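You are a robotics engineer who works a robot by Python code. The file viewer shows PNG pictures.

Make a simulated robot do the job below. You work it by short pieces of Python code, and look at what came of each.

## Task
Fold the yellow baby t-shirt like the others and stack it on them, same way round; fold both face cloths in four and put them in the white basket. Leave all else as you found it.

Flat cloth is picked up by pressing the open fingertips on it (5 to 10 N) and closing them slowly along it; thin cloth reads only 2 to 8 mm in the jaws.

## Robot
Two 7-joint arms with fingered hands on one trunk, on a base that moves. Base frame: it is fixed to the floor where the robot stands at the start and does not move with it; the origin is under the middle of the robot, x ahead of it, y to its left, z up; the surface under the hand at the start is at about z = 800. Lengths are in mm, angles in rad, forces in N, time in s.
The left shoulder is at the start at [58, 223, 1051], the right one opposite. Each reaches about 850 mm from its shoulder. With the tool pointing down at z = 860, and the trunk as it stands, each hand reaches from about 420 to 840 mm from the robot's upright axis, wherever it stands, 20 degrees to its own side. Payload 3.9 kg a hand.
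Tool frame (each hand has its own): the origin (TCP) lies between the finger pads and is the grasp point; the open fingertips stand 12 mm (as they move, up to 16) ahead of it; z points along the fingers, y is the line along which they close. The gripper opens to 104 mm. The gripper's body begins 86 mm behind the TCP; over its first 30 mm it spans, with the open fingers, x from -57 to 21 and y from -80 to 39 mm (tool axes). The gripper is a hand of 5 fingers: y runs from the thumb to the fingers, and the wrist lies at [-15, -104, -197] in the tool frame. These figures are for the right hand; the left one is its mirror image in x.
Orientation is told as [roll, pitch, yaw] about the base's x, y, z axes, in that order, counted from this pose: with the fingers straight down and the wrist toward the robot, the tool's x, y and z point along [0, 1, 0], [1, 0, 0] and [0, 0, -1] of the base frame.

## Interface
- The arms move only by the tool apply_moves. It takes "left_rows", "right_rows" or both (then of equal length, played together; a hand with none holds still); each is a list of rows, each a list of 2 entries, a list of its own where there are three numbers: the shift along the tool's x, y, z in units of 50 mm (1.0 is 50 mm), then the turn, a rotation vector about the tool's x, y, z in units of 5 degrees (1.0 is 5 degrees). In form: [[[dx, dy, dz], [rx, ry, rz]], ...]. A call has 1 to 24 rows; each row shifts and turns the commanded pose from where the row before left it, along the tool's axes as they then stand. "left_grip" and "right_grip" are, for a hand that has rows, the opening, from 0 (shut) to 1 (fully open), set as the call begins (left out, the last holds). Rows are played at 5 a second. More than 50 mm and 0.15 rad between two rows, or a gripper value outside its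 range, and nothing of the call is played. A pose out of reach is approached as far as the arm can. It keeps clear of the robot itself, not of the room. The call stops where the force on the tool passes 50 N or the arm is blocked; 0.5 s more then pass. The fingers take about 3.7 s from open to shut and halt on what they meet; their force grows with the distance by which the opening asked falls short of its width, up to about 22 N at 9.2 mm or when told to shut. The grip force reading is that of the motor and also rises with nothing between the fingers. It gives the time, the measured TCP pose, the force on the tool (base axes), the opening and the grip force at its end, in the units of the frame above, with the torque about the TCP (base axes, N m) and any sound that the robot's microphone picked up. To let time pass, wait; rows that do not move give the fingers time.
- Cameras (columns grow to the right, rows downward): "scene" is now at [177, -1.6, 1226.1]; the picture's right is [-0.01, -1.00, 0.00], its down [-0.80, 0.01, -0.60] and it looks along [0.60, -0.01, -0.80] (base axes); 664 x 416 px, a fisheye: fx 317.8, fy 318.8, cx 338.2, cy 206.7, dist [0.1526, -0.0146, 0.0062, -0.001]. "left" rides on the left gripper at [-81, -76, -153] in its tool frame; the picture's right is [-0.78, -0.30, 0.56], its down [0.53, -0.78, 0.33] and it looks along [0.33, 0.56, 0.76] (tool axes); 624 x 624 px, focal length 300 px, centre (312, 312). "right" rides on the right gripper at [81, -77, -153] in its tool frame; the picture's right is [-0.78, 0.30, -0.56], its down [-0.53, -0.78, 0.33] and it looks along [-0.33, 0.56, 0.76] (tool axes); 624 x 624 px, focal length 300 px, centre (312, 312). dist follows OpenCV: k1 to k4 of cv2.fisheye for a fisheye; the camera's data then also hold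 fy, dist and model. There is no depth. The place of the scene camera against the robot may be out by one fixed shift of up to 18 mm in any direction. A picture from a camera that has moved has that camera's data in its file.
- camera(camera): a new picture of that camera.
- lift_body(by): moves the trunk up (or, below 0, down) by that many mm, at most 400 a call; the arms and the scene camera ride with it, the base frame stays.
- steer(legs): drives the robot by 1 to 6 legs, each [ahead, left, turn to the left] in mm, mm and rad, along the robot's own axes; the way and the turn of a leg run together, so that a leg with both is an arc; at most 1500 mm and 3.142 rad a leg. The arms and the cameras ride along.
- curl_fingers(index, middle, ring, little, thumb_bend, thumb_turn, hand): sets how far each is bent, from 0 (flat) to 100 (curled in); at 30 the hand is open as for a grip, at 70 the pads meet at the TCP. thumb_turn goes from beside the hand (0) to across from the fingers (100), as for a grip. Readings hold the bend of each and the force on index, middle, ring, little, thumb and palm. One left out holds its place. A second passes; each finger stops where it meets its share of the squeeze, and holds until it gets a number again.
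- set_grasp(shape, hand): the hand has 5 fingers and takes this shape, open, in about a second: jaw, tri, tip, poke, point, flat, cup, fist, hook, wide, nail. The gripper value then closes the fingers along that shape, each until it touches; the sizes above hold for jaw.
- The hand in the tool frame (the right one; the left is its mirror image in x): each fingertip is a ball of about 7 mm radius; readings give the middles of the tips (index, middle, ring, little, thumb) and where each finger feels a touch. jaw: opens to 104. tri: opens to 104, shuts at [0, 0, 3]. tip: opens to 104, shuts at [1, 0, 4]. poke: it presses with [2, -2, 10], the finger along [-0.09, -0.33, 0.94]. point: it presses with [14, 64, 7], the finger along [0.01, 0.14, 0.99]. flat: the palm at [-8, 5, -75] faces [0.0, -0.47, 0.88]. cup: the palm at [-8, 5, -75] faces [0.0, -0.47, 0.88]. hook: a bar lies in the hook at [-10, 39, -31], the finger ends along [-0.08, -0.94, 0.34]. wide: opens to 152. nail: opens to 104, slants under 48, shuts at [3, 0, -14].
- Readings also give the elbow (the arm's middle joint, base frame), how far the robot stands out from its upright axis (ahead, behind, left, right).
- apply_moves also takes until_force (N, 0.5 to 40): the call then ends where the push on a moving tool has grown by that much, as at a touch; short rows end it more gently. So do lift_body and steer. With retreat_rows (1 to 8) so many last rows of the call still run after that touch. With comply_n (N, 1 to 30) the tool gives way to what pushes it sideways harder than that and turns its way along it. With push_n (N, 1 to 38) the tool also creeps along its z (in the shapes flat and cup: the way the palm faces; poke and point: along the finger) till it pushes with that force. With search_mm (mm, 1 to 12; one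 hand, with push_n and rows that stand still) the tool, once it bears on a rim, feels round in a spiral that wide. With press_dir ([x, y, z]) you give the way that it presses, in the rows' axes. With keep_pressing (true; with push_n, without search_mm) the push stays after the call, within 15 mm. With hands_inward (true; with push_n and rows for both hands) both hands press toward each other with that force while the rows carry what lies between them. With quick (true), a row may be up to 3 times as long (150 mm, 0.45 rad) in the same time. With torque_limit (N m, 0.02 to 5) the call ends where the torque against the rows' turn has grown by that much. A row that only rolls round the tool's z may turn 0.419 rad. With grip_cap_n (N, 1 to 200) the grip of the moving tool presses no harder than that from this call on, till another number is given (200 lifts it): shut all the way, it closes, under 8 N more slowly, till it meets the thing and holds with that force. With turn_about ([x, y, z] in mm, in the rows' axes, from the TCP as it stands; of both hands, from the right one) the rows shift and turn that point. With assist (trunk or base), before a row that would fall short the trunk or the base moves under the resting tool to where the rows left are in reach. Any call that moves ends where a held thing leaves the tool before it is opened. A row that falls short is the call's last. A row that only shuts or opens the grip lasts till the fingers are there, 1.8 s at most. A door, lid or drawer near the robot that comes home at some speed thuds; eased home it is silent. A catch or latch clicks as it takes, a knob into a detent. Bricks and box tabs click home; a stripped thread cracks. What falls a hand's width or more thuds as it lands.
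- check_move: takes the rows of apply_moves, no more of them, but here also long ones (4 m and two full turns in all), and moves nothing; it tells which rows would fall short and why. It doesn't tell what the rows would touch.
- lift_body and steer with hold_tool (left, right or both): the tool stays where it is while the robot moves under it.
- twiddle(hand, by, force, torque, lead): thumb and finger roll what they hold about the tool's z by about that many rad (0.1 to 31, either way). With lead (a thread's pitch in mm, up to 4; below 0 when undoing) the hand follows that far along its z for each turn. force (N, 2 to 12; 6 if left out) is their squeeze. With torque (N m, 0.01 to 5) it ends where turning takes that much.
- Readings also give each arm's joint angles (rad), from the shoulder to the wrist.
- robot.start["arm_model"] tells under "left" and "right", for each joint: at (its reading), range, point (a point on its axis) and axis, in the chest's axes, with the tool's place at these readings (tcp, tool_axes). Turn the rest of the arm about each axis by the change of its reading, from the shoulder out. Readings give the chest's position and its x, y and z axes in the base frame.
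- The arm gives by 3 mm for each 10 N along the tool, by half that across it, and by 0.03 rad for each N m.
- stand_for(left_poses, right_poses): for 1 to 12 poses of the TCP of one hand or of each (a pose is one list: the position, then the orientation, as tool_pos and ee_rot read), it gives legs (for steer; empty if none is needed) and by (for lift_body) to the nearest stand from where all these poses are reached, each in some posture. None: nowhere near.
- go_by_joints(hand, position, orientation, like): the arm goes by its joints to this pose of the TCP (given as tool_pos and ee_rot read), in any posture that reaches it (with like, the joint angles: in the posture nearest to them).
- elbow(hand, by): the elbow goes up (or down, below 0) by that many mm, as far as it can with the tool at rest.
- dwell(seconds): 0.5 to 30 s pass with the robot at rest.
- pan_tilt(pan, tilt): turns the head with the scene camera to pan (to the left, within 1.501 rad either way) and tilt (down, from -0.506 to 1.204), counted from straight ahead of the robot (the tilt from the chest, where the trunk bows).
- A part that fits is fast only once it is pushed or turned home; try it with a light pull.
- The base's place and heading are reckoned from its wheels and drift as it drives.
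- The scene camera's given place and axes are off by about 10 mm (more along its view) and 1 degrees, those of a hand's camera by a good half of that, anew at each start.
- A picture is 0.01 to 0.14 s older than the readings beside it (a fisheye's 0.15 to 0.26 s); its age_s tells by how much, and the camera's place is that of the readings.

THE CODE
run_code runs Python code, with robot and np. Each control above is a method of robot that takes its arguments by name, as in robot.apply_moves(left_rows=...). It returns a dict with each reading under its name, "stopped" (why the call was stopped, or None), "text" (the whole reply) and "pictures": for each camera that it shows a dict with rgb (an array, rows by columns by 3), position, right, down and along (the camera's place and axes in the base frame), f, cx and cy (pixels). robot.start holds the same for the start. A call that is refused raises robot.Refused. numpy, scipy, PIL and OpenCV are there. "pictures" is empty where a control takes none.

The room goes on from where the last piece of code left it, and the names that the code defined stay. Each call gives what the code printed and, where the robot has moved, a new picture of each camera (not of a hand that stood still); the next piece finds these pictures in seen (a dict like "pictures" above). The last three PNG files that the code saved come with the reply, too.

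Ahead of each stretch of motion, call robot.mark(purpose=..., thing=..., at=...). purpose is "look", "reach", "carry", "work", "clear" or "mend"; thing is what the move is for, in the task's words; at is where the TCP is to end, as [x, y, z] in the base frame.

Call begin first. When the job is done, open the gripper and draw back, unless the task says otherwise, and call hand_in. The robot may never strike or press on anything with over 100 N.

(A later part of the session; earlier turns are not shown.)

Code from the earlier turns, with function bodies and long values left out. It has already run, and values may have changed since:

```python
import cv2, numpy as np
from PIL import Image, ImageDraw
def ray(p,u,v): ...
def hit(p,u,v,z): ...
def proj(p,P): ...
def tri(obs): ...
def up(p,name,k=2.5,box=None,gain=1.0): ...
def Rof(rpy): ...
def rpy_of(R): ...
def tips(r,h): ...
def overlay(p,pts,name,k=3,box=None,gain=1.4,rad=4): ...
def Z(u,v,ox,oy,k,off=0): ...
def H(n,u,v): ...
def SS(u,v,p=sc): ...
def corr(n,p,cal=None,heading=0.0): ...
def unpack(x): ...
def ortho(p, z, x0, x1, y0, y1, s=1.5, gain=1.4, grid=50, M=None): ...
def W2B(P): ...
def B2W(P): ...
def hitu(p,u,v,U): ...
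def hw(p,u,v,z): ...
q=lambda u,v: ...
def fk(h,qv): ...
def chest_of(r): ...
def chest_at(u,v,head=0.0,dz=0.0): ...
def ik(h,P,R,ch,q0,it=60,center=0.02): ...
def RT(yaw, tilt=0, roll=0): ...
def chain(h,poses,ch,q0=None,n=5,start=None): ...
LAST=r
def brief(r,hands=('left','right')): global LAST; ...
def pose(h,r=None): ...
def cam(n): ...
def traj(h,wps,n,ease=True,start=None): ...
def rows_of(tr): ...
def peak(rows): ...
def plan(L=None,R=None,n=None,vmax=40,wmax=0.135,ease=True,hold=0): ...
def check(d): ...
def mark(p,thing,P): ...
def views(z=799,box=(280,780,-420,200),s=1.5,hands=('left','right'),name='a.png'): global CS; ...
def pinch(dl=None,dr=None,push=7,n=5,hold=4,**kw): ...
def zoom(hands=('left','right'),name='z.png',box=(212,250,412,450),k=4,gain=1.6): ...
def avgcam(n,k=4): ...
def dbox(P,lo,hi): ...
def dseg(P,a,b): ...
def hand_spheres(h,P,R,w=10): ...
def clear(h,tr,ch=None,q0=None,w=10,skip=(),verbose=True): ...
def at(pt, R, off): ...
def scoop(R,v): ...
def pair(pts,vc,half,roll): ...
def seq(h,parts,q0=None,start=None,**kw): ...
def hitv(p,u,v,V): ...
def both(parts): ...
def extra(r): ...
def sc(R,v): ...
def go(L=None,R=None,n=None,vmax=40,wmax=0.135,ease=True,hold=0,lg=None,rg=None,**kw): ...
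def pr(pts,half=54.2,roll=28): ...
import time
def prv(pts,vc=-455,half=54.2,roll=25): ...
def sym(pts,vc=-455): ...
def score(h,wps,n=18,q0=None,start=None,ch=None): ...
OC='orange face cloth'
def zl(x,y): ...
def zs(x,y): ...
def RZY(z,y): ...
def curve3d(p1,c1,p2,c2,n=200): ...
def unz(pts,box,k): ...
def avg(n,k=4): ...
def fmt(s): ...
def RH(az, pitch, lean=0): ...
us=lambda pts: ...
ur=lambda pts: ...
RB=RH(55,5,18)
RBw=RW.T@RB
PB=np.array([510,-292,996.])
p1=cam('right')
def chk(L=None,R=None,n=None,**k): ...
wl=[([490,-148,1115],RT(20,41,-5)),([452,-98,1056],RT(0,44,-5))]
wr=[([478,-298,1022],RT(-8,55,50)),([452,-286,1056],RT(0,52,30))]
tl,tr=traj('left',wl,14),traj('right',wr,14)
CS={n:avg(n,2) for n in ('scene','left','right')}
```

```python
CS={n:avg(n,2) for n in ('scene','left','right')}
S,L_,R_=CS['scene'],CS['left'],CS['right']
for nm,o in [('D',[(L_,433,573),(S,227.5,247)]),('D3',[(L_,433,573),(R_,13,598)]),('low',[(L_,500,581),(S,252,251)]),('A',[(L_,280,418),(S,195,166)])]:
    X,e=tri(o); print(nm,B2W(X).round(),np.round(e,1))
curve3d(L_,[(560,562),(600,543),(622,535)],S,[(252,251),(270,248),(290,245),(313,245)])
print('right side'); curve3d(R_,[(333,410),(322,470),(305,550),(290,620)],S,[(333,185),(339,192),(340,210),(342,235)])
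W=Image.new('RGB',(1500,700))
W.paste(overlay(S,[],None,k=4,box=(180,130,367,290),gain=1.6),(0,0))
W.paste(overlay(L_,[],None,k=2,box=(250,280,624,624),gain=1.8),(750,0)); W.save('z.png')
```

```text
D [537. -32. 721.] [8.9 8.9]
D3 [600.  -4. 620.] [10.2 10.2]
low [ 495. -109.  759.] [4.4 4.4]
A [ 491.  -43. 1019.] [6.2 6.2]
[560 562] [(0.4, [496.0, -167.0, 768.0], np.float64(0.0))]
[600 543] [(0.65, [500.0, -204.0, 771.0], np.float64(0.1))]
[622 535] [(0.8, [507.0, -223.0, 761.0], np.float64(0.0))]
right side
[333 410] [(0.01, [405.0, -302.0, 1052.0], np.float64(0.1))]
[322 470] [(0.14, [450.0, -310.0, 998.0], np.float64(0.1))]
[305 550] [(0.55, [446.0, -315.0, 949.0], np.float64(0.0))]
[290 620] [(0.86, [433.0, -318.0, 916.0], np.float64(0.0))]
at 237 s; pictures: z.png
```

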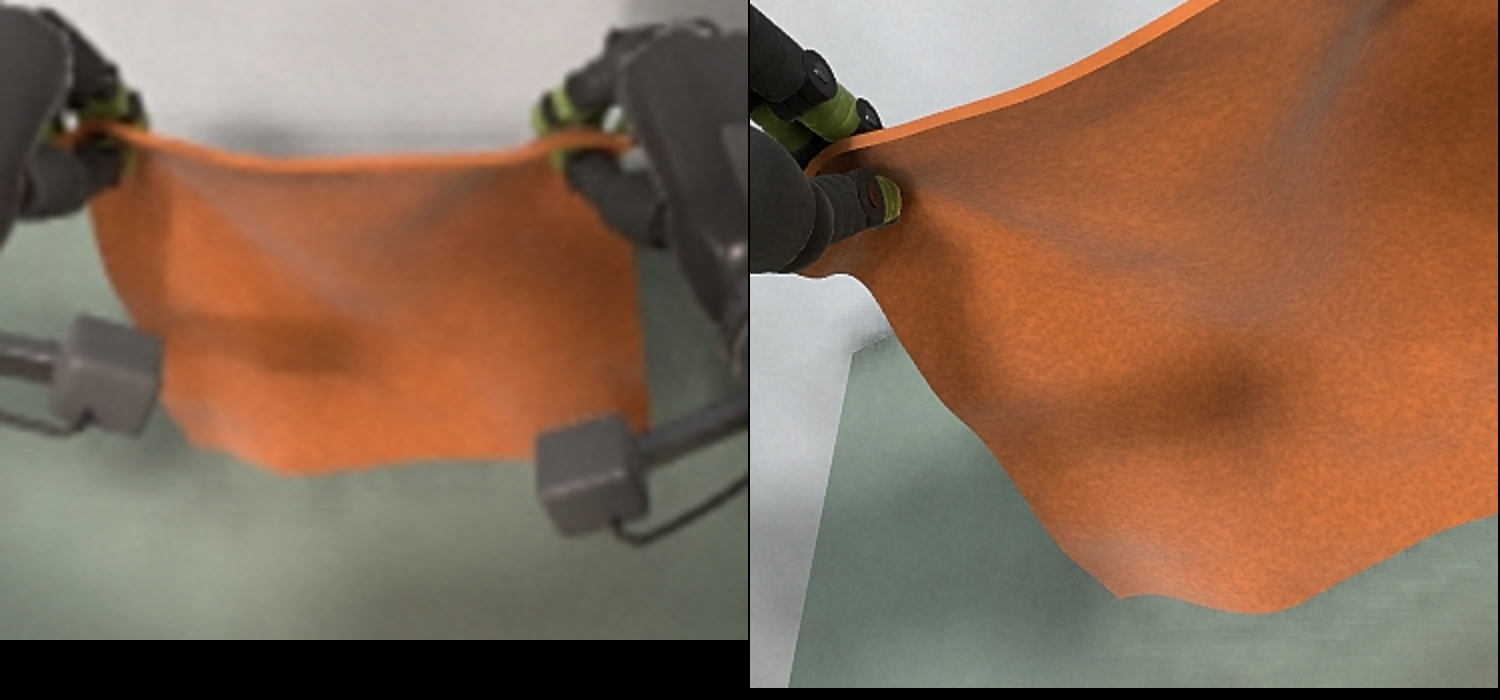

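```python
a=cam('scene'); time.sleep(1.0); b=cam('scene'); print(np.abs(a['rgb'][200:260,220:320].astype(float)-b['rgb'][200:260,220:320]).mean())
CS={n:cam(n) for n in ('scene','left','right')}
S,L_,R_=CS['scene'],CS['left'],CS['right']
W=Image.new('RGB',(1500,1340))
W.paste(overlay(S,[],None,k=4,box=(180,130,367,290),gain=1.6),(0,0))
W.paste(overlay(L_,[],None,k=2,box=(250,280,624,624),gain=1.8),(750,0))
W.paste(overlay(R_,[],None,k=2,box=(0,280,374,624),gain=1.8),(0,650)); W.save('z.png')
print(B2W(S['position']),LAST['chest position'])
```

```text
0.9782222222222222
[  54.8 -303.2 1380.2] [-4.5, -308.6, 1210.2]
at 237 s; pictures: z.png
```

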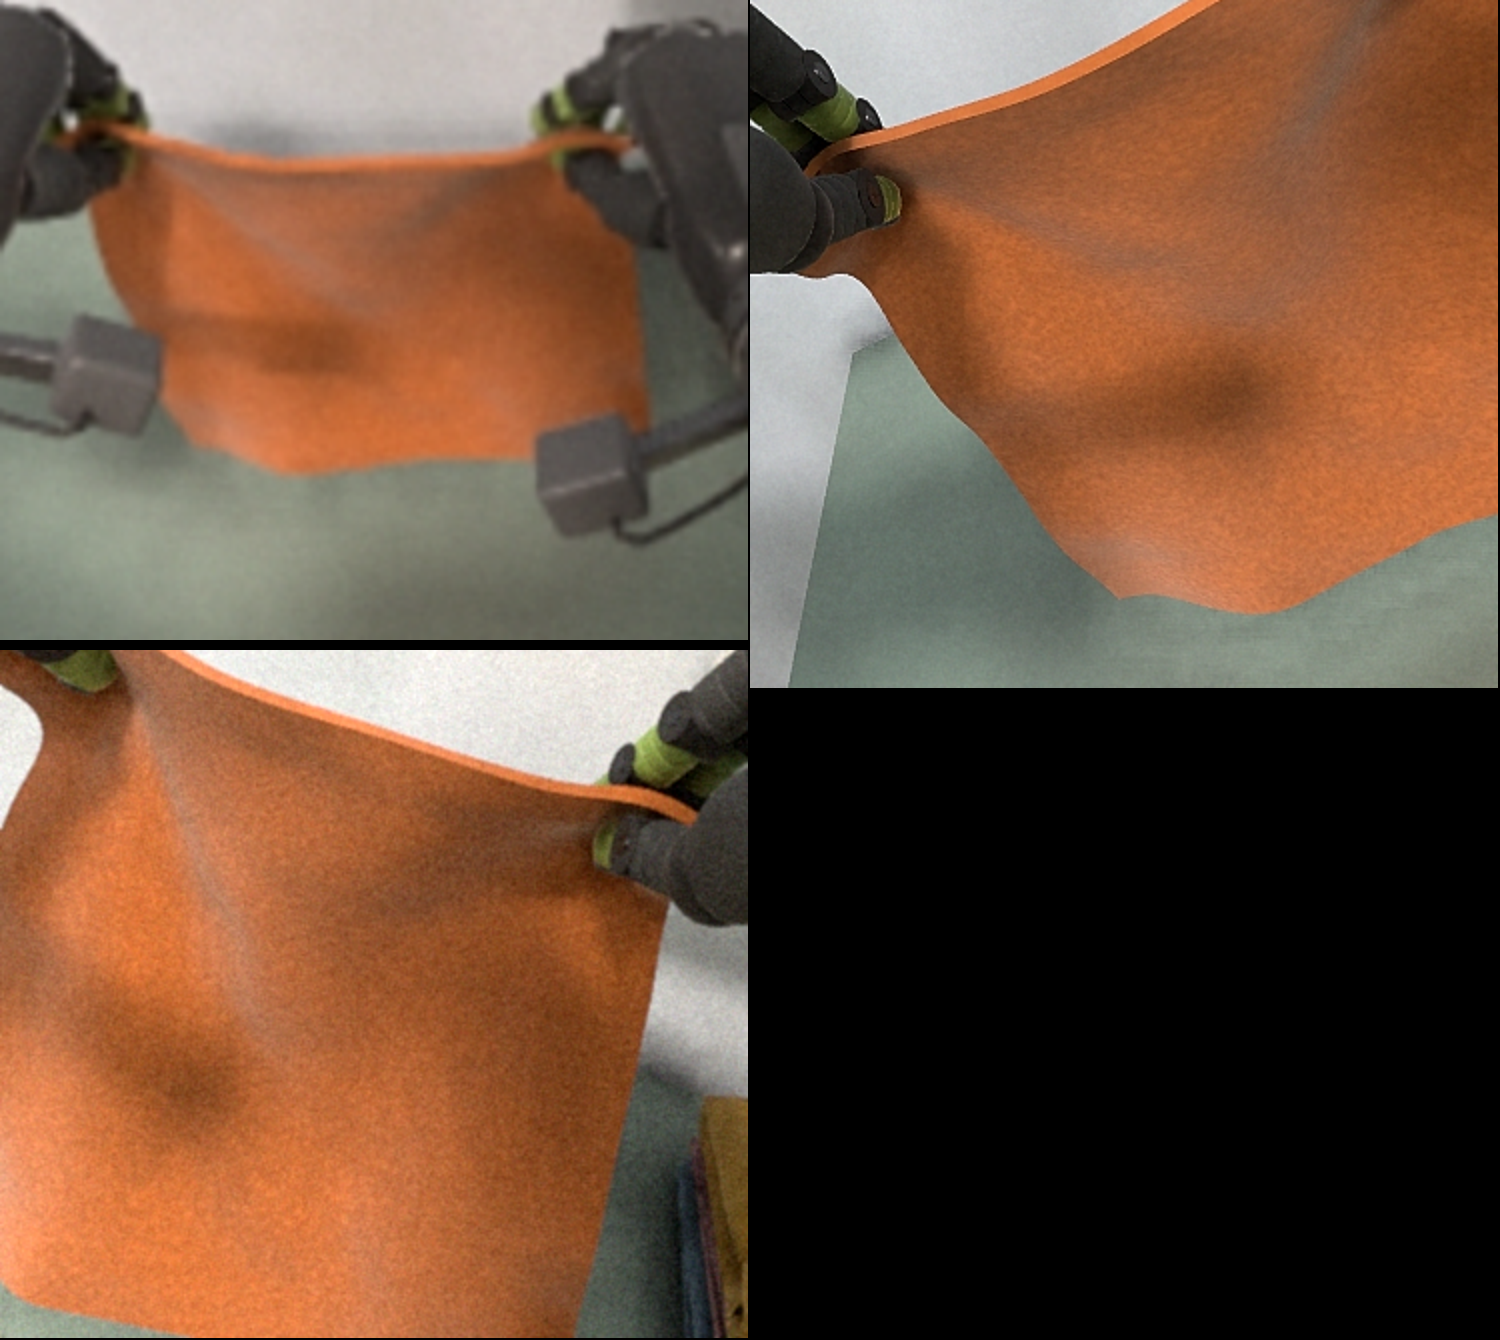

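```python
us=lambda pts: unz(pts,(180,130),4)
ul=lambda pts: unz([(x-750,y) for x,y in pts],(250,280),2)
X,e=tri([(L_,*ul([(1120,598)])[0]),(S,*us([(192,443)])[0])]); print('D',B2W(X).round(),e)
curve3d(L_,ul([(1180,597),(1270,612),(1350,575),(1430,535),(1495,515)]),S,us([(192,443),(220,452),(260,467),(300,474),(350,470),(420,461),(480,458),(535,459)]))
print('left side');curve3d(L_,ul([(870,288),(930,380),(990,455),(1065,550)]),S,us([(88,200),(95,240),(115,295),(140,335),(162,395),(192,443)]))
print(hw(S,*us([(300,474)])[0],800),hw(S,*us([(192,443)])[0],800))
```

```text
D [466. -73. 835.] [1.666368301257391, 1.6663683012574015]
[464. 578.] [(0.2, [533.0, -70.0, 720.0], np.float64(0.0))]
[510. 586.] [(0.32, [470.0, -123.0, 800.0], np.float64(0.1))]
[550. 567.] [(0.51, [482.0, -158.0, 789.0], np.float64(0.1))]
[590. 547.] [(0.69, [489.0, -193.0, 788.0], np.float64(0.1))]
[622. 537.] [(0.8, [486.0, -217.0, 794.0], np.float64(0.0))]
left side
[310. 424.] [(0.0, [459.0, -72.0, 1018.0], np.float64(0.5)), (0.43, [315.0, -151.0, 1102.0], np.float64(0.0))]
[340. 470.] [(0.0, [1150.0, 324.0, 398.0], np.float64(1.0)), (0.43, [346.0, -133.0, 1068.0], np.float64(0.0)), (0.78, [227.0, -202.0, 1169.0], np.float64(1.1))]
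[370. 507.] [(0.52, [434.0, -84.0, 961.0], np.float64(0.0))]
[407. 554.] [(0.37, [230.0, -199.0, 1196.0], np.float64(0.8)), (0.72, [375.0, -118.0, 996.0], np.float64(0.0))]
[ 470.  -124.4  800. ] [491.1 -56.7 800. ]
at 237 s; pictures: none, as the robot has not moved
```

```python
def two(pts,vl=-98,vr=-286,rl=-5,rr=30,dt=6):
    return [([u,vl,z],RT(0,t,rl)) for u,z,t in pts],[([u,vr,z],RT(0,t+dt,rr)) for u,z,t in pts]
pF=two([(477,1036,43),(522,989,41),(566,943,38),(604,903,35)])
both([(*pF,12)]); print(chk(*pF,12))
mark('work',OC,[604,-286,903])
r=go(*pF,n=13,hold=1)
views(z=803,box=(380,700,-380,0),s=1.8)
```

```text
left ik (np.float64(0.0), 12) margin (np.float64(0.16), 'j4', 0) {} elbow end [ 237.  115. 1177.]
right ik (np.float64(0.0), 12) margin (np.float64(0.18), 'j5', 3) {'shelf': (29, 'pip', 3), 'brk': (49, 'pip', 4)} elbow end [ 214. -616. 1007.]
every row is in reach
t 240.0 stopped: None {}
  left W [604.  -98.8 903.2] z [0.57, -0.09, -0.81] y [0.82, -0.0, 0.58] F [ 0.2 -0.2  0. ] w 0.0 gf 22.4 ff [0.0, 0.0, 0.1, 0.0, 0.1, 0.0] elb [ 235.  117. 1176.] q [1.497, 0.696, -2.112, 1.557, -0.237, -0.792, 2.19]
  right W [ 603.9 -286.   903. ] z [0.57, 0.5, -0.65] y [0.76, 0.0, 0.65] F [-0.3  0.3 -0.1] w 0.0 gf 22.2 ff [0.0, 0.0, 0.0, 0.0, 0.0, 0.0] elb [ 211. -617. 1003.] q [0.846, 0.34, -1.19, 1.311, 2.536, 0.45, -1.21]
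at 240 s; pictures: scene, right, left, a.png
```

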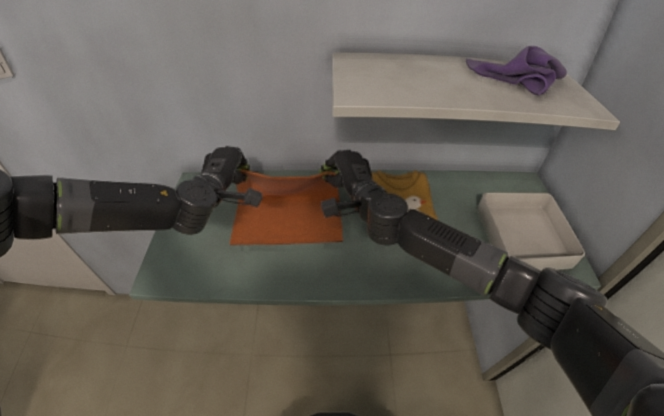

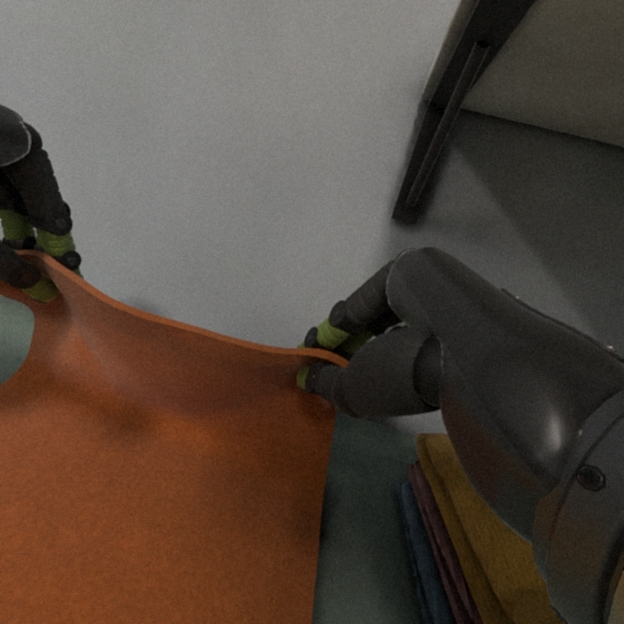

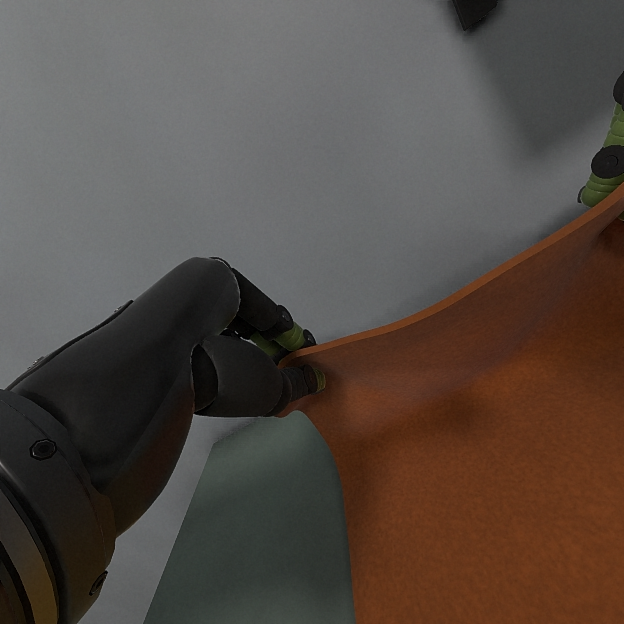

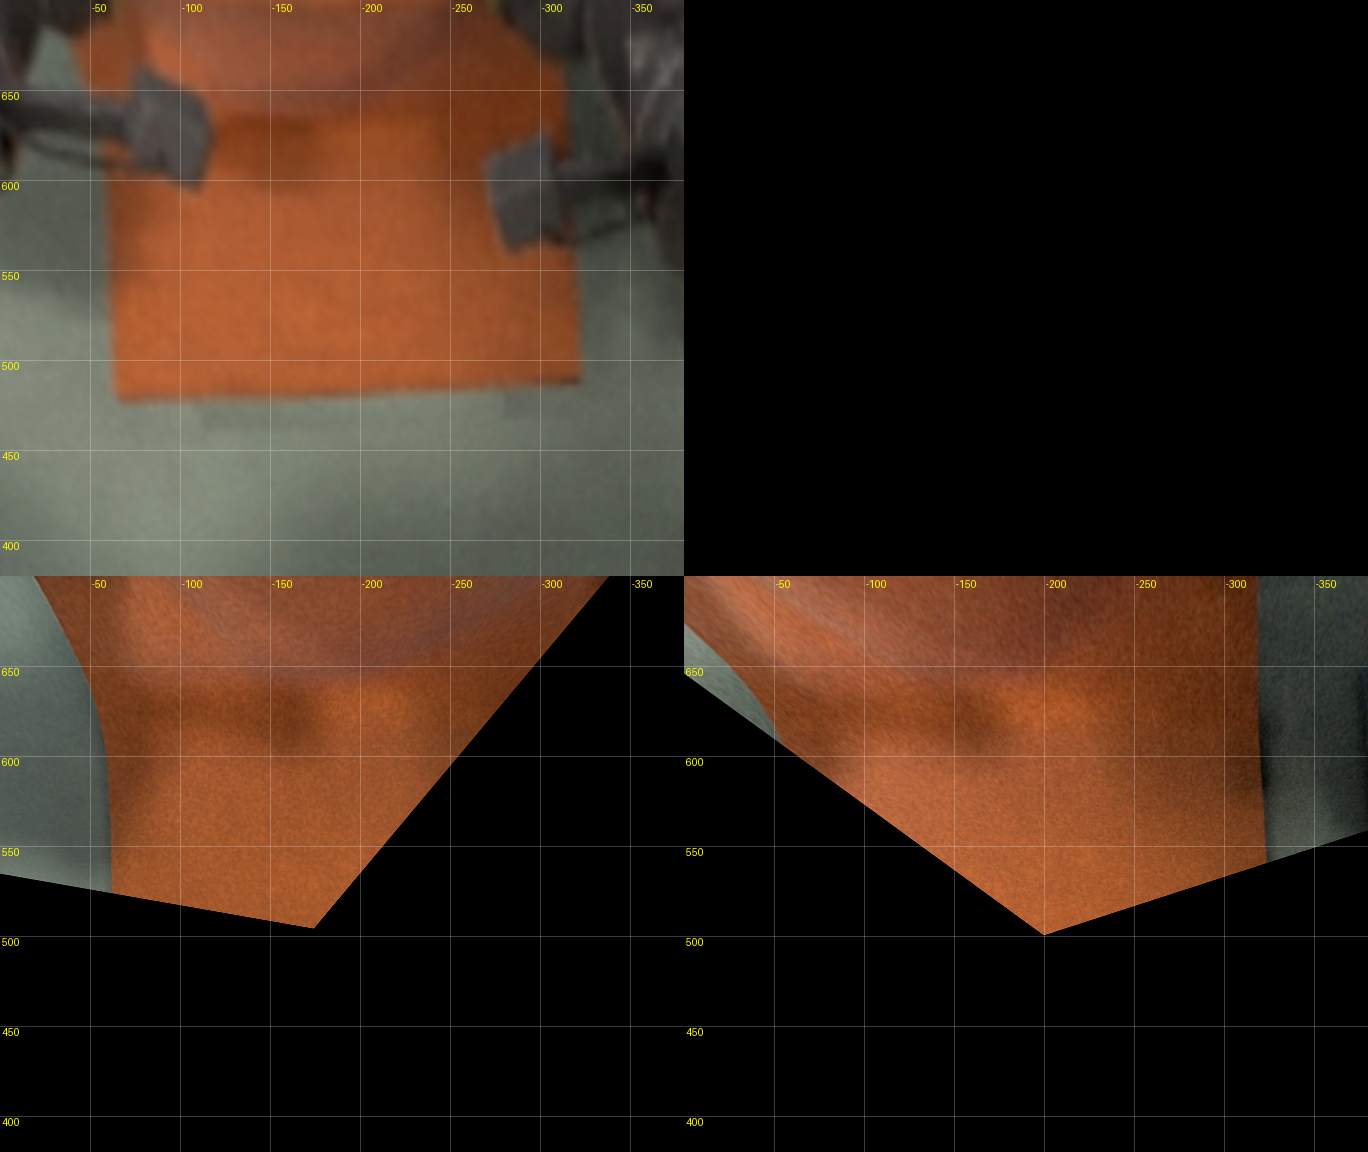

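```python
arc=[(572,896,38),(541,877,42),(518,850,45),(504,828,47)]
wl=[([u,-99-4*k,z],RT(0,t,-5)) for (u,z,t),k in zip(arc,(.3,.6,.9,1))]
wr=[([u+5*k,-286-7*k,z],RT(0,t+3,27)) for (u,z,t),k in zip(arc,(.3,.6,.9,1))]
both([(wl,wr,10)]); print(chk(wl,wr,10))
mark('work',OC,[509,-293,828])
r=go(wl,wr,n=11,hold=1)
views(z=808,box=(400,680,-370,-10),s=1.9)
```

```text
left ik (np.float64(0.0), 10) margin (np.float64(0.42), 'j3', 10) {'counter': (18, 'thb2', 10)} elbow end [ 207.  126. 1099.]
right ik (np.float64(0.0), 10) margin (np.float64(0.31), 'j5', 2) {'counter': (4, 'wrist', 10), 'stack': (36, 'palm', 9)} elbow end [ 133. -625.  941.]
every row is in reach
t 243.1 stopped: None {}
  left W [ 503.9 -102.6  828.1] z [0.73, -0.09, -0.68] y [0.69, 0.0, 0.73] F [ 0.3 -0.2 -0.2] w 0.0 gf 22.1 ff [0.0, 0.1, 0.0, 0.0, 0.0, 0.1] elb [ 199.  130. 1095.] q [1.159, 0.749, -2.094, 1.681, -0.733, -1.192, 2.372]
  right W [ 508.7 -292.7  826.8] z [0.69, 0.45, -0.57] y [0.64, -0.0, 0.77] F [-0.3  0.2  0. ] w 0.0 gf 22.1 ff [0.0, 0.0, 0.0, 0.0, 0.0, 0.0] elb [ 134. -626.  941.] q [0.531, 0.368, -1.182, 1.415, 1.862, 0.634, -0.869]
at 243 s; pictures: scene, right, left, a.png
```

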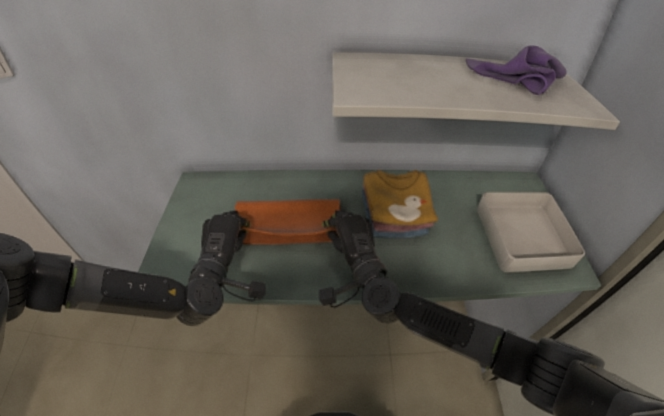

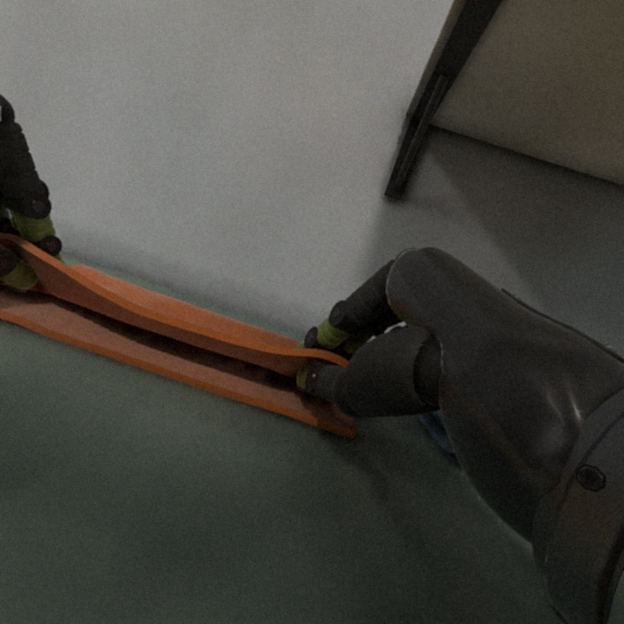

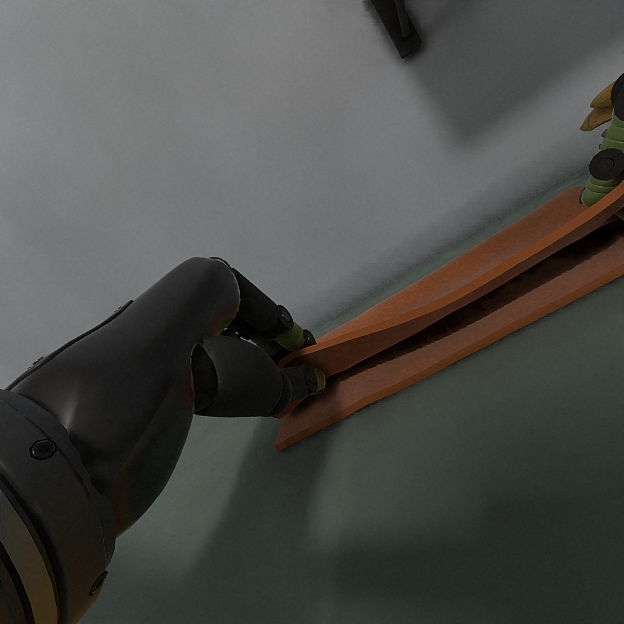

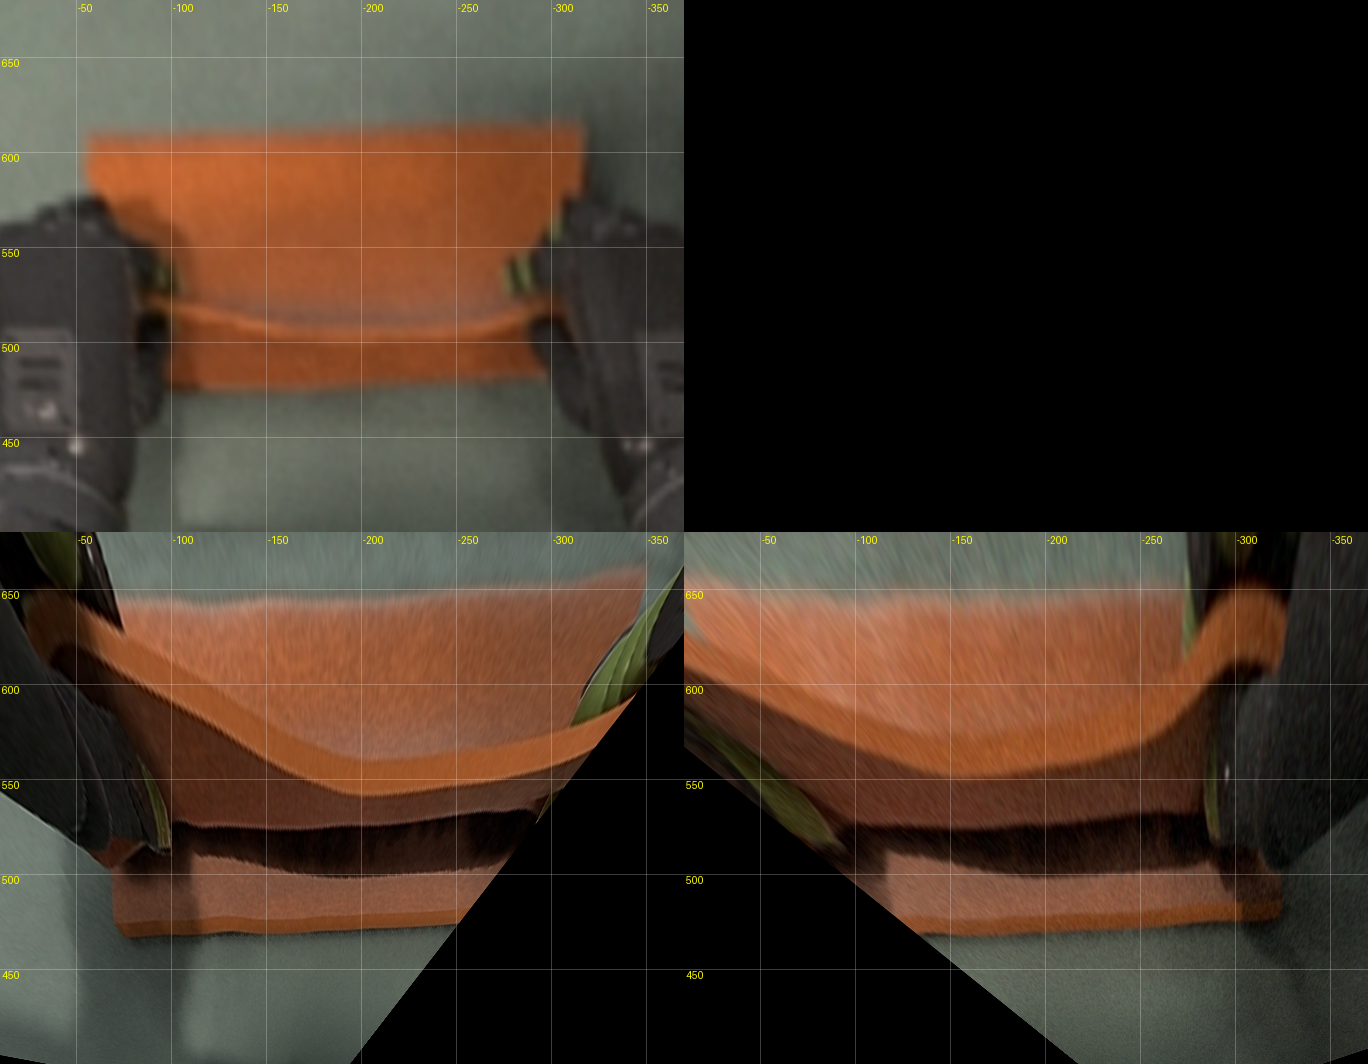

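```python
wl=[([499,-102,833],RT(0,47,-5),.24),([480,-100,838],RT(0,46,-5),.38),([458,-92,852],RT(-12,38,-4),.52),([485,-78,872],RT(-50,18,-2),.76),([538,-72,862],RT(-88,0,0),1)]
wr=[([504,-293,832],RT(0,49,27),.24),([486,-297,838],RT(0,48,27),.38),([460,-312,852],RT(0,47,27),.52),([420,-370,880],RT(0,47,27),.76),([395,-420,895],RT(0,47,27),1)]
both([(wl,wr,22)]); d=plan(wl,wr,n=22,ease=False); check(d); print(fmt(score('left',wl)))
```

```text
left ik (np.float64(0.0), 22) margin (np.float64(0.35), 'j3', 13) {'counter': (18, 'thb2', 0)} elbow end [ 256.   68. 1126.]
right ik (np.float64(0.0), 22) margin (np.float64(0.44), 'j4', 22) {'counter': (3, 'wrist', 0), 'stack': (36, 'pip', 0)} elbow end [  48. -774. 1009.]
check: 22 rows [[12.83, 0.14], [15.69, 0.01]] every row is in reach
left fingertips at the last pose, as now bent (base frame): [[538.0, 28.0, 857.0], [553.0, 34.0, 858.0], [569.0, 41.0, 862.0], [583.0, 42.0, 874.0], [542.0, 43.0, 858.0]]
right fingertips at the last pose, as now bent (base frame): [[473.0, -325.0, 898.0], [480.0, -340.0, 891.0], [484.0, -357.0, 887.0], [485.0, -375.0, 890.0], [468.0, -334.0, 888.0]]
([8.5, 0.44, 0.35, 0.0], [1.29, 0.52, -1.43, 0.71, -1.07, 1.27, 1.62])
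at 243 s; pictures: scene
```

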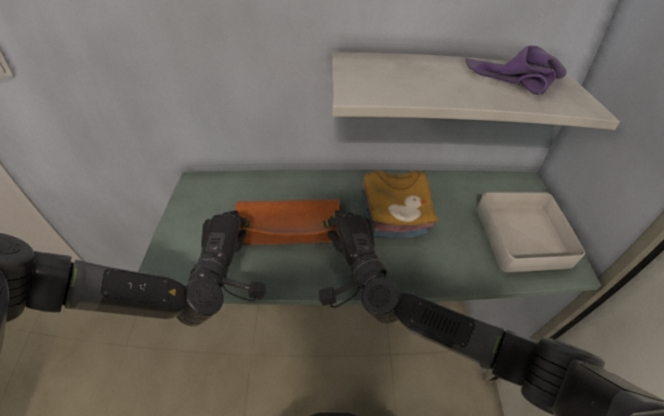

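```python
wl=[([499,-102,833],RT(0,47,-5),.24),([480,-100,838],RT(0,46,-5),.38),([460,-92,852],RT(-12,38,-4),.52),([487,-78,868],RT(-50,18,-2),.76),([536,-72,850],RT(-88,0,0),1)]
wr=[([504,-293,832],RT(0,49,27),.24),([486,-296,838],RT(0,48,27),.38),([466,-300,852],RT(3,41,23),.52),([495,-285,868],RT(12,20,10),.76),([555,-262,850],RT(20,2,0),1)]
both([(wl,wr,22)]); c=chk(wl,wr,22,ease=False); print(c)
assert 'every row' in c
mark('clear',OC,[536,-72,850])
r=go(wl,wr,n=22,ease=False,lg=40,rg=40)
views(z=808,box=(400,680,-370,-10),s=1.9)
```

```text
left ik (np.float64(0.0), 22) margin (np.float64(0.35), 'j3', 13) {'counter': (18, 'thb2', 0)} elbow end [ 255.   66. 1119.]
right ik (np.float64(41.5), 16) margin (np.float64(0.0), 'j5', 14) {'shelf': (20, 'wrist', 22), 'brk': (43, 'wrist', 22), 'counter': (3, 'wrist', 0), 'stack': (36, 'pip', 0)} elbow end [ 176. -416.  975.]
every row is in reach
t 250.5 stopped: None {}
  left W [535.9 -71.5 851.4] z [0.0, 0.0, -1.0] y [0.03, -1.0, -0.0] F [ 0.7 -0.1 -0.4] w 40.3 gf 0.0 ff [0.0, 0.0, 0.1, 0.0, 0.0, 0.0] elb [ 253.   72. 1125.] q [1.293, 0.543, -1.496, 0.744, -1.021, 1.232, 1.611]
  right W [ 555.5 -261.4  851.3] z [0.03, 0.01, -1.0] y [0.94, 0.34, 0.04] F [ 0.2 -0.1  0. ] w 41.9 gf 0.0 ff [0.1, 0.0, 0.0, 0.1, 0.0, 0.0] elb [ 226. -509.  998.] q [0.848, -0.009, -0.794, 1.166, 0.3, -1.152, 0.419]
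at 251 s; pictures: scene, right, left, a.png
```

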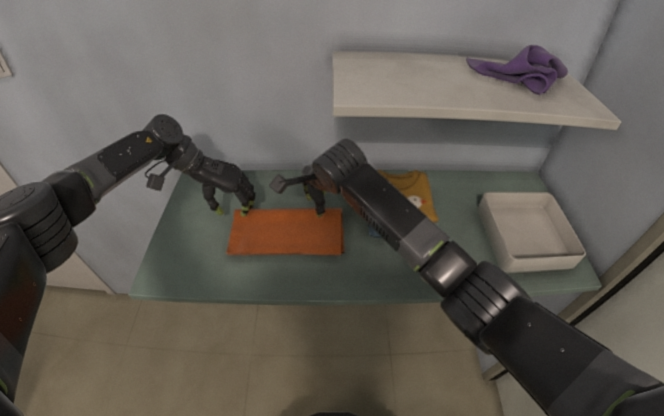

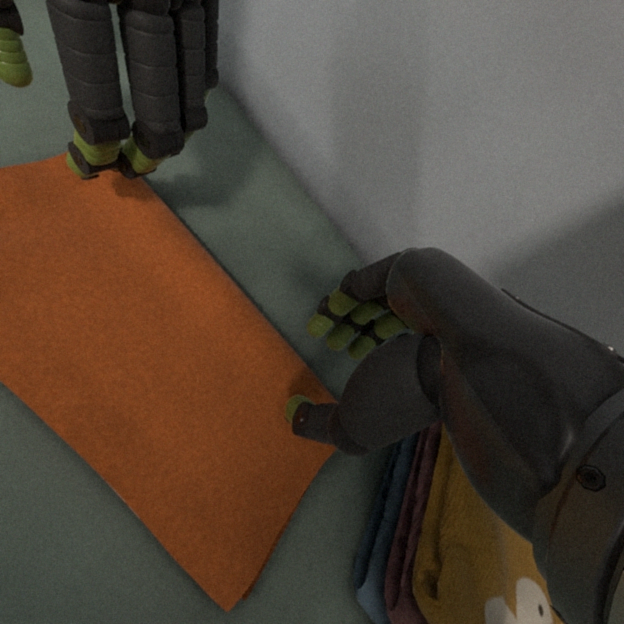

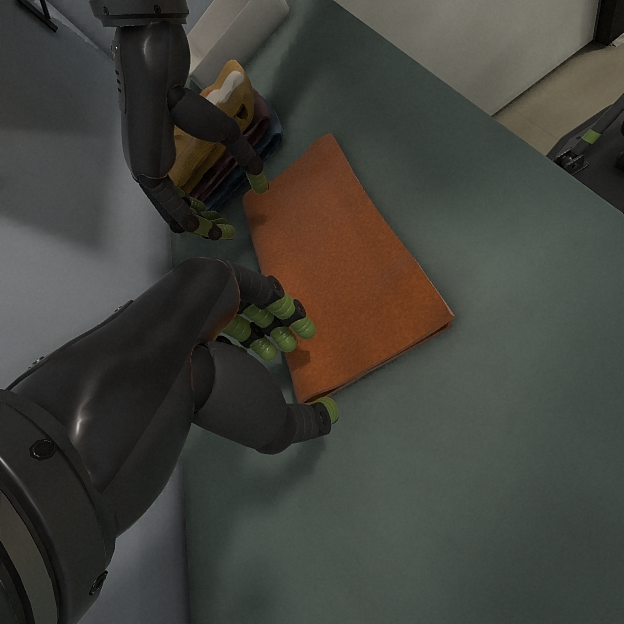

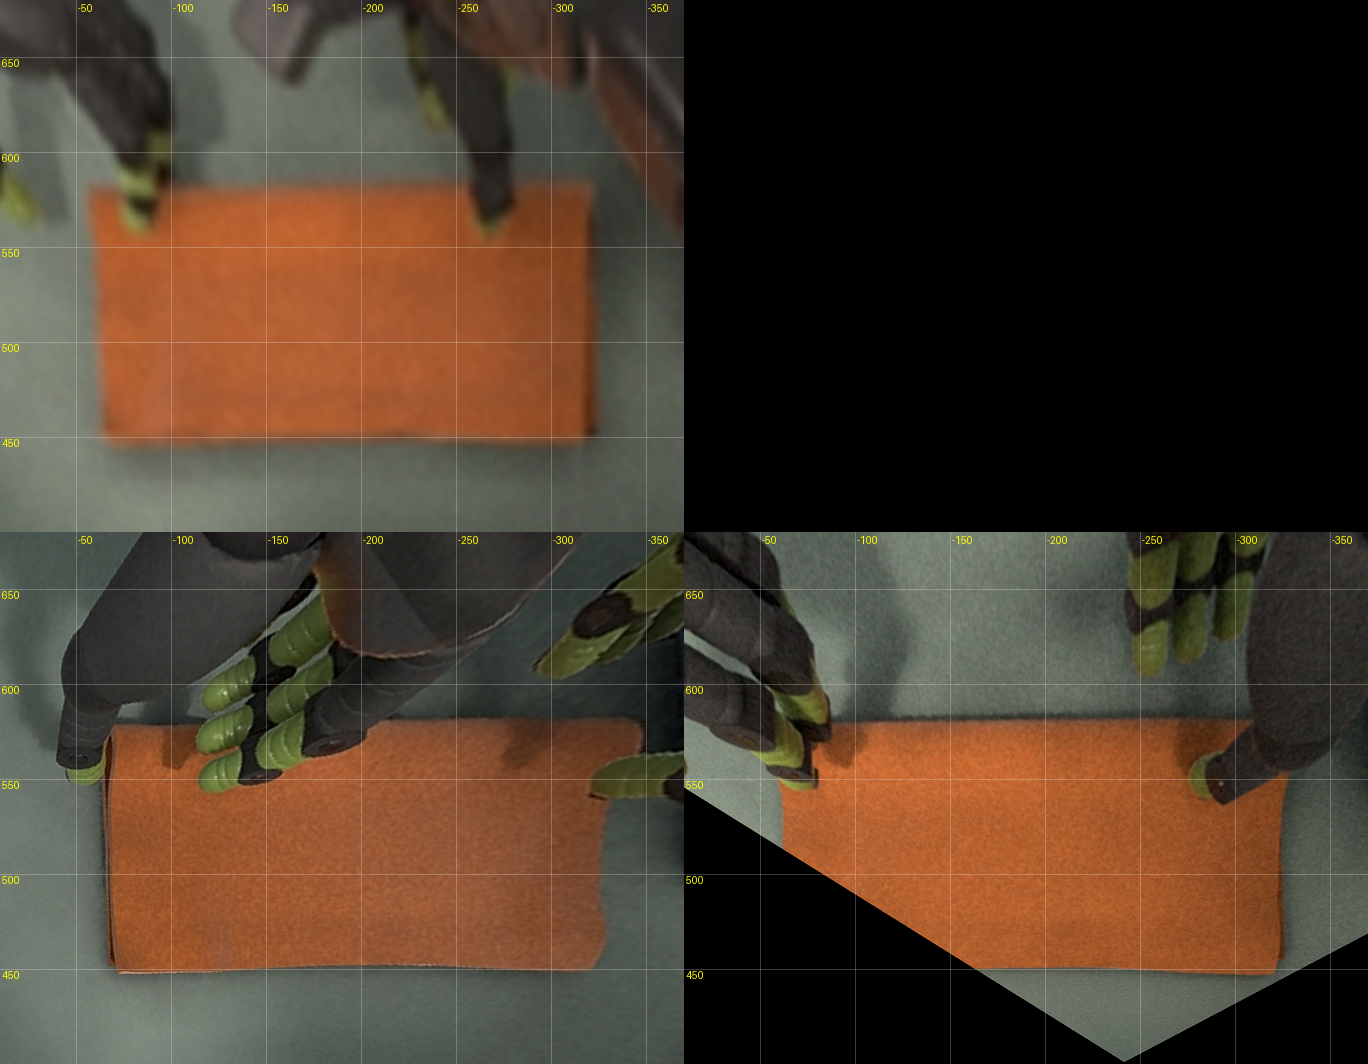

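```python
RL=RT(-89,0,0); RR=RT(20,2,0)
mark('reach',OC,[508,-78,826])
r=go([([508,-78,826],RL)],[([524,-262,826],RR)],n=4)
r=robot.apply_moves(left_rows=[[[0,0,0],[0,0,0]]]*3,right_rows=[[[0,0,0],[0,0,0]]]*3,push_n=4); brief(r); print(extra(r))
zoom(box=(212,280,412,480),k=3.5)
```

```text
t 251.8 stopped: None {}
  left W [508.2 -77.8 825.2] z [0.0, 0.0, -1.0] y [0.02, -1.0, -0.0] F [ 1.5  0.1 -0.1] w 40.3 gf 0.0 ff [0.0, 0.1, 0.0, 0.0, 0.1, 0.0] elb [ 237.   93. 1114.] q [1.237, 0.618, -1.51, 0.913, -1.04, 1.138, 1.655]
  right W [ 524.1 -261.8  825.6] z [0.03, 0.01, -1.0] y [0.94, 0.34, 0.04] F [0.  0.  0.1] w 41.9 gf 0.0 ff [0.0, 0.1, 0.1, 0.0, 0.0, 0.1] elb [ 203. -520.  974.] q [0.75, 0.026, -0.819, 1.279, 0.244, -1.159, 0.466]
t 252.8 stopped: None {}
  left W [508.3 -78.3 820.1] z [0.0, 0.0, -1.0] y [0.02, -1.0, -0.0] F [1.  0.1 0.4] w 40.3 gf 0.0 ff [0.1, 0.0, 0.0, 0.0, 0.0, 0.0] elb [ 237.   91. 1111.] q [1.229, 0.611, -1.51, 0.899, -1.038, 1.136, 1.644]
  right W [ 524.1 -262.4  820.4] z [0.03, 0.01, -1.0] y [0.94, 0.34, 0.03] F [0.2 0.3 0.3] w 41.9 gf 0.1 ff [0.0, 0.1, 0.0, 0.0, 0.0, 0.0] elb [ 202. -520.  973.] q [0.745, 0.026, -0.82, 1.269, 0.243, -1.147, 0.466]
[]
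at 253 s; pictures: scene, right, left, z.png
```

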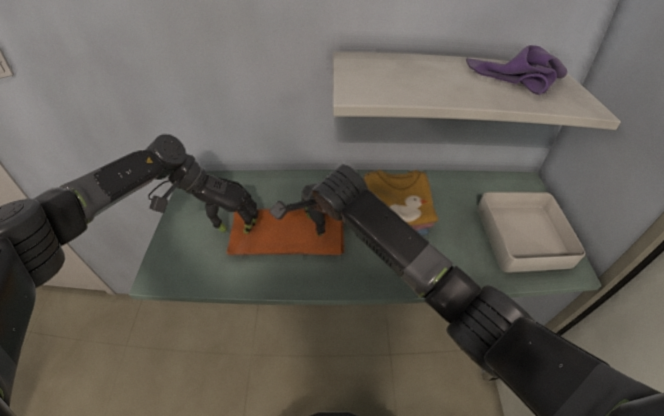

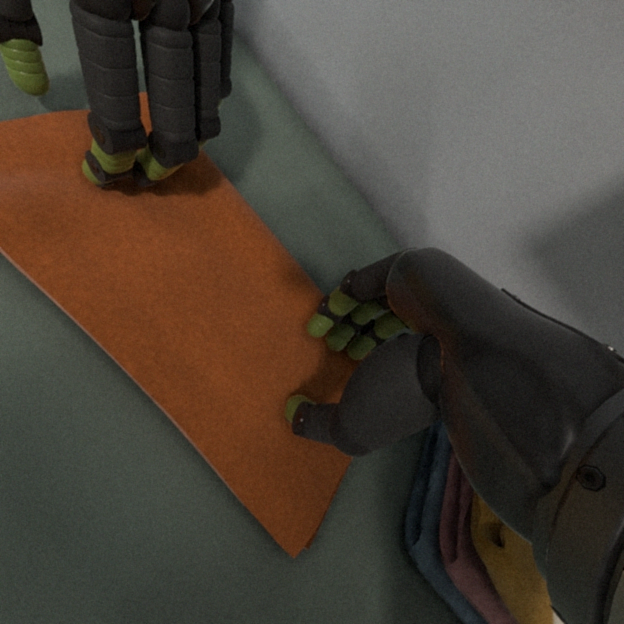

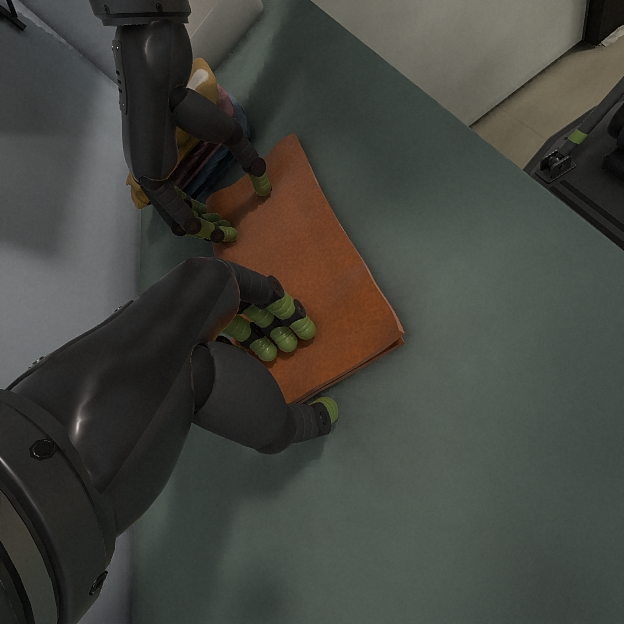

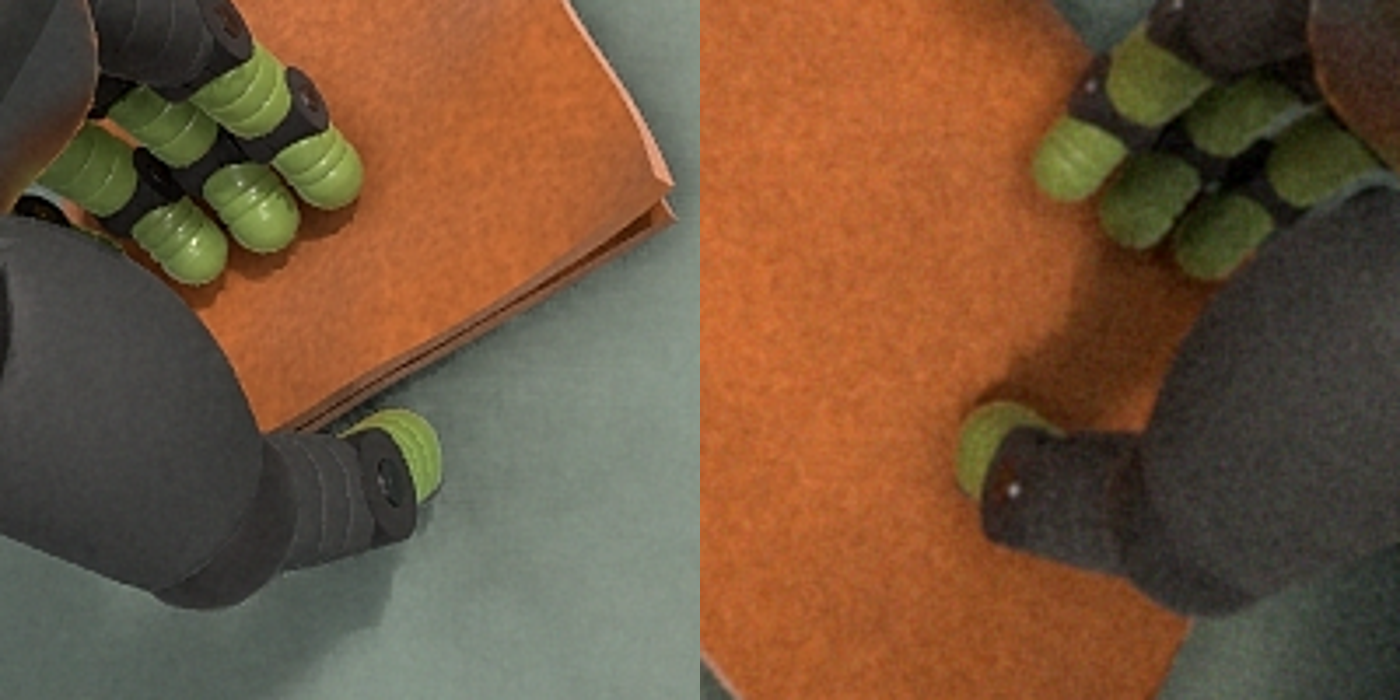

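```python
Z=[[0,0,0],[0,0,0]]
def drag(dl=None,dr=None,n=12,pre=4,push=4,**kw):
    L=None if dl is None else [(pose('left')[0]+dl,pose('left')[1])]
    R=None if dr is None else [(pose('right')[0]+dr,pose('right')[1])]
    d=plan(L,R,n); d={k:[Z]*pre+v for k,v in d.items()}
    r=robot.apply_moves(**d,push_n=push,**kw); e=extra(r)
    if e: print('>>',e)
    return brief(r,[h for h,w in (('left',dl),('right',dr)) if w is not None])
wl=[([370,-78,815],RL)]; wr=[([386,-262,815],RR)]
both([(wl,wr,8)]); c=chk(wl,wr,12); print(c); assert 'every row' in c
mark('work',OC,[370,-78,815])
r=drag([-137,0,0],[-137,0,0],n=12,pre=4)
views(z=806,box=(270,550,-370,-10),s=1.9)
```

```text
left ik (np.float64(0.0), 8) margin (np.float64(0.85), 'j4', 0) {'counter': (29, 'thb2', 7)} elbow end [ 152.  186. 1127.]
right ik (np.float64(0.0), 8) margin (np.float64(0.43), 'j2', 0) {'counter': (28, 'thb2', 8)} elbow end [ 127. -556.  920.]
every row is in reach
t 256.5 stopped: None {}
  left W [371.3 -78.4 816.5] z [0.01, -0.0, -1.0] y [0.02, -1.0, 0.0] F [1.9 0.2 3.7] w 41.0 gf 0.1 ff [0.0, 0.0, 0.0, 0.0, 0.1, 0.0] elb [ 150.  185. 1127.] q [1.154, 1.002, -1.585, 1.621, -1.189, 0.866, 1.922]
  right W [ 388.2 -260.7  817.4] z [0.03, 0.01, -1.0] y [0.94, 0.34, 0.04] F [1.6 0.1 5.4] w 39.7 gf 0.1 ff [0.0, 0.0, 0.1, 0.0, 0.1, 0.0] elb [ 125. -553.  919.] q [0.461, 0.133, -0.901, 1.787, 0.054, -1.379, 0.616]
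at 257 s; pictures: scene, right, left, a.png
```

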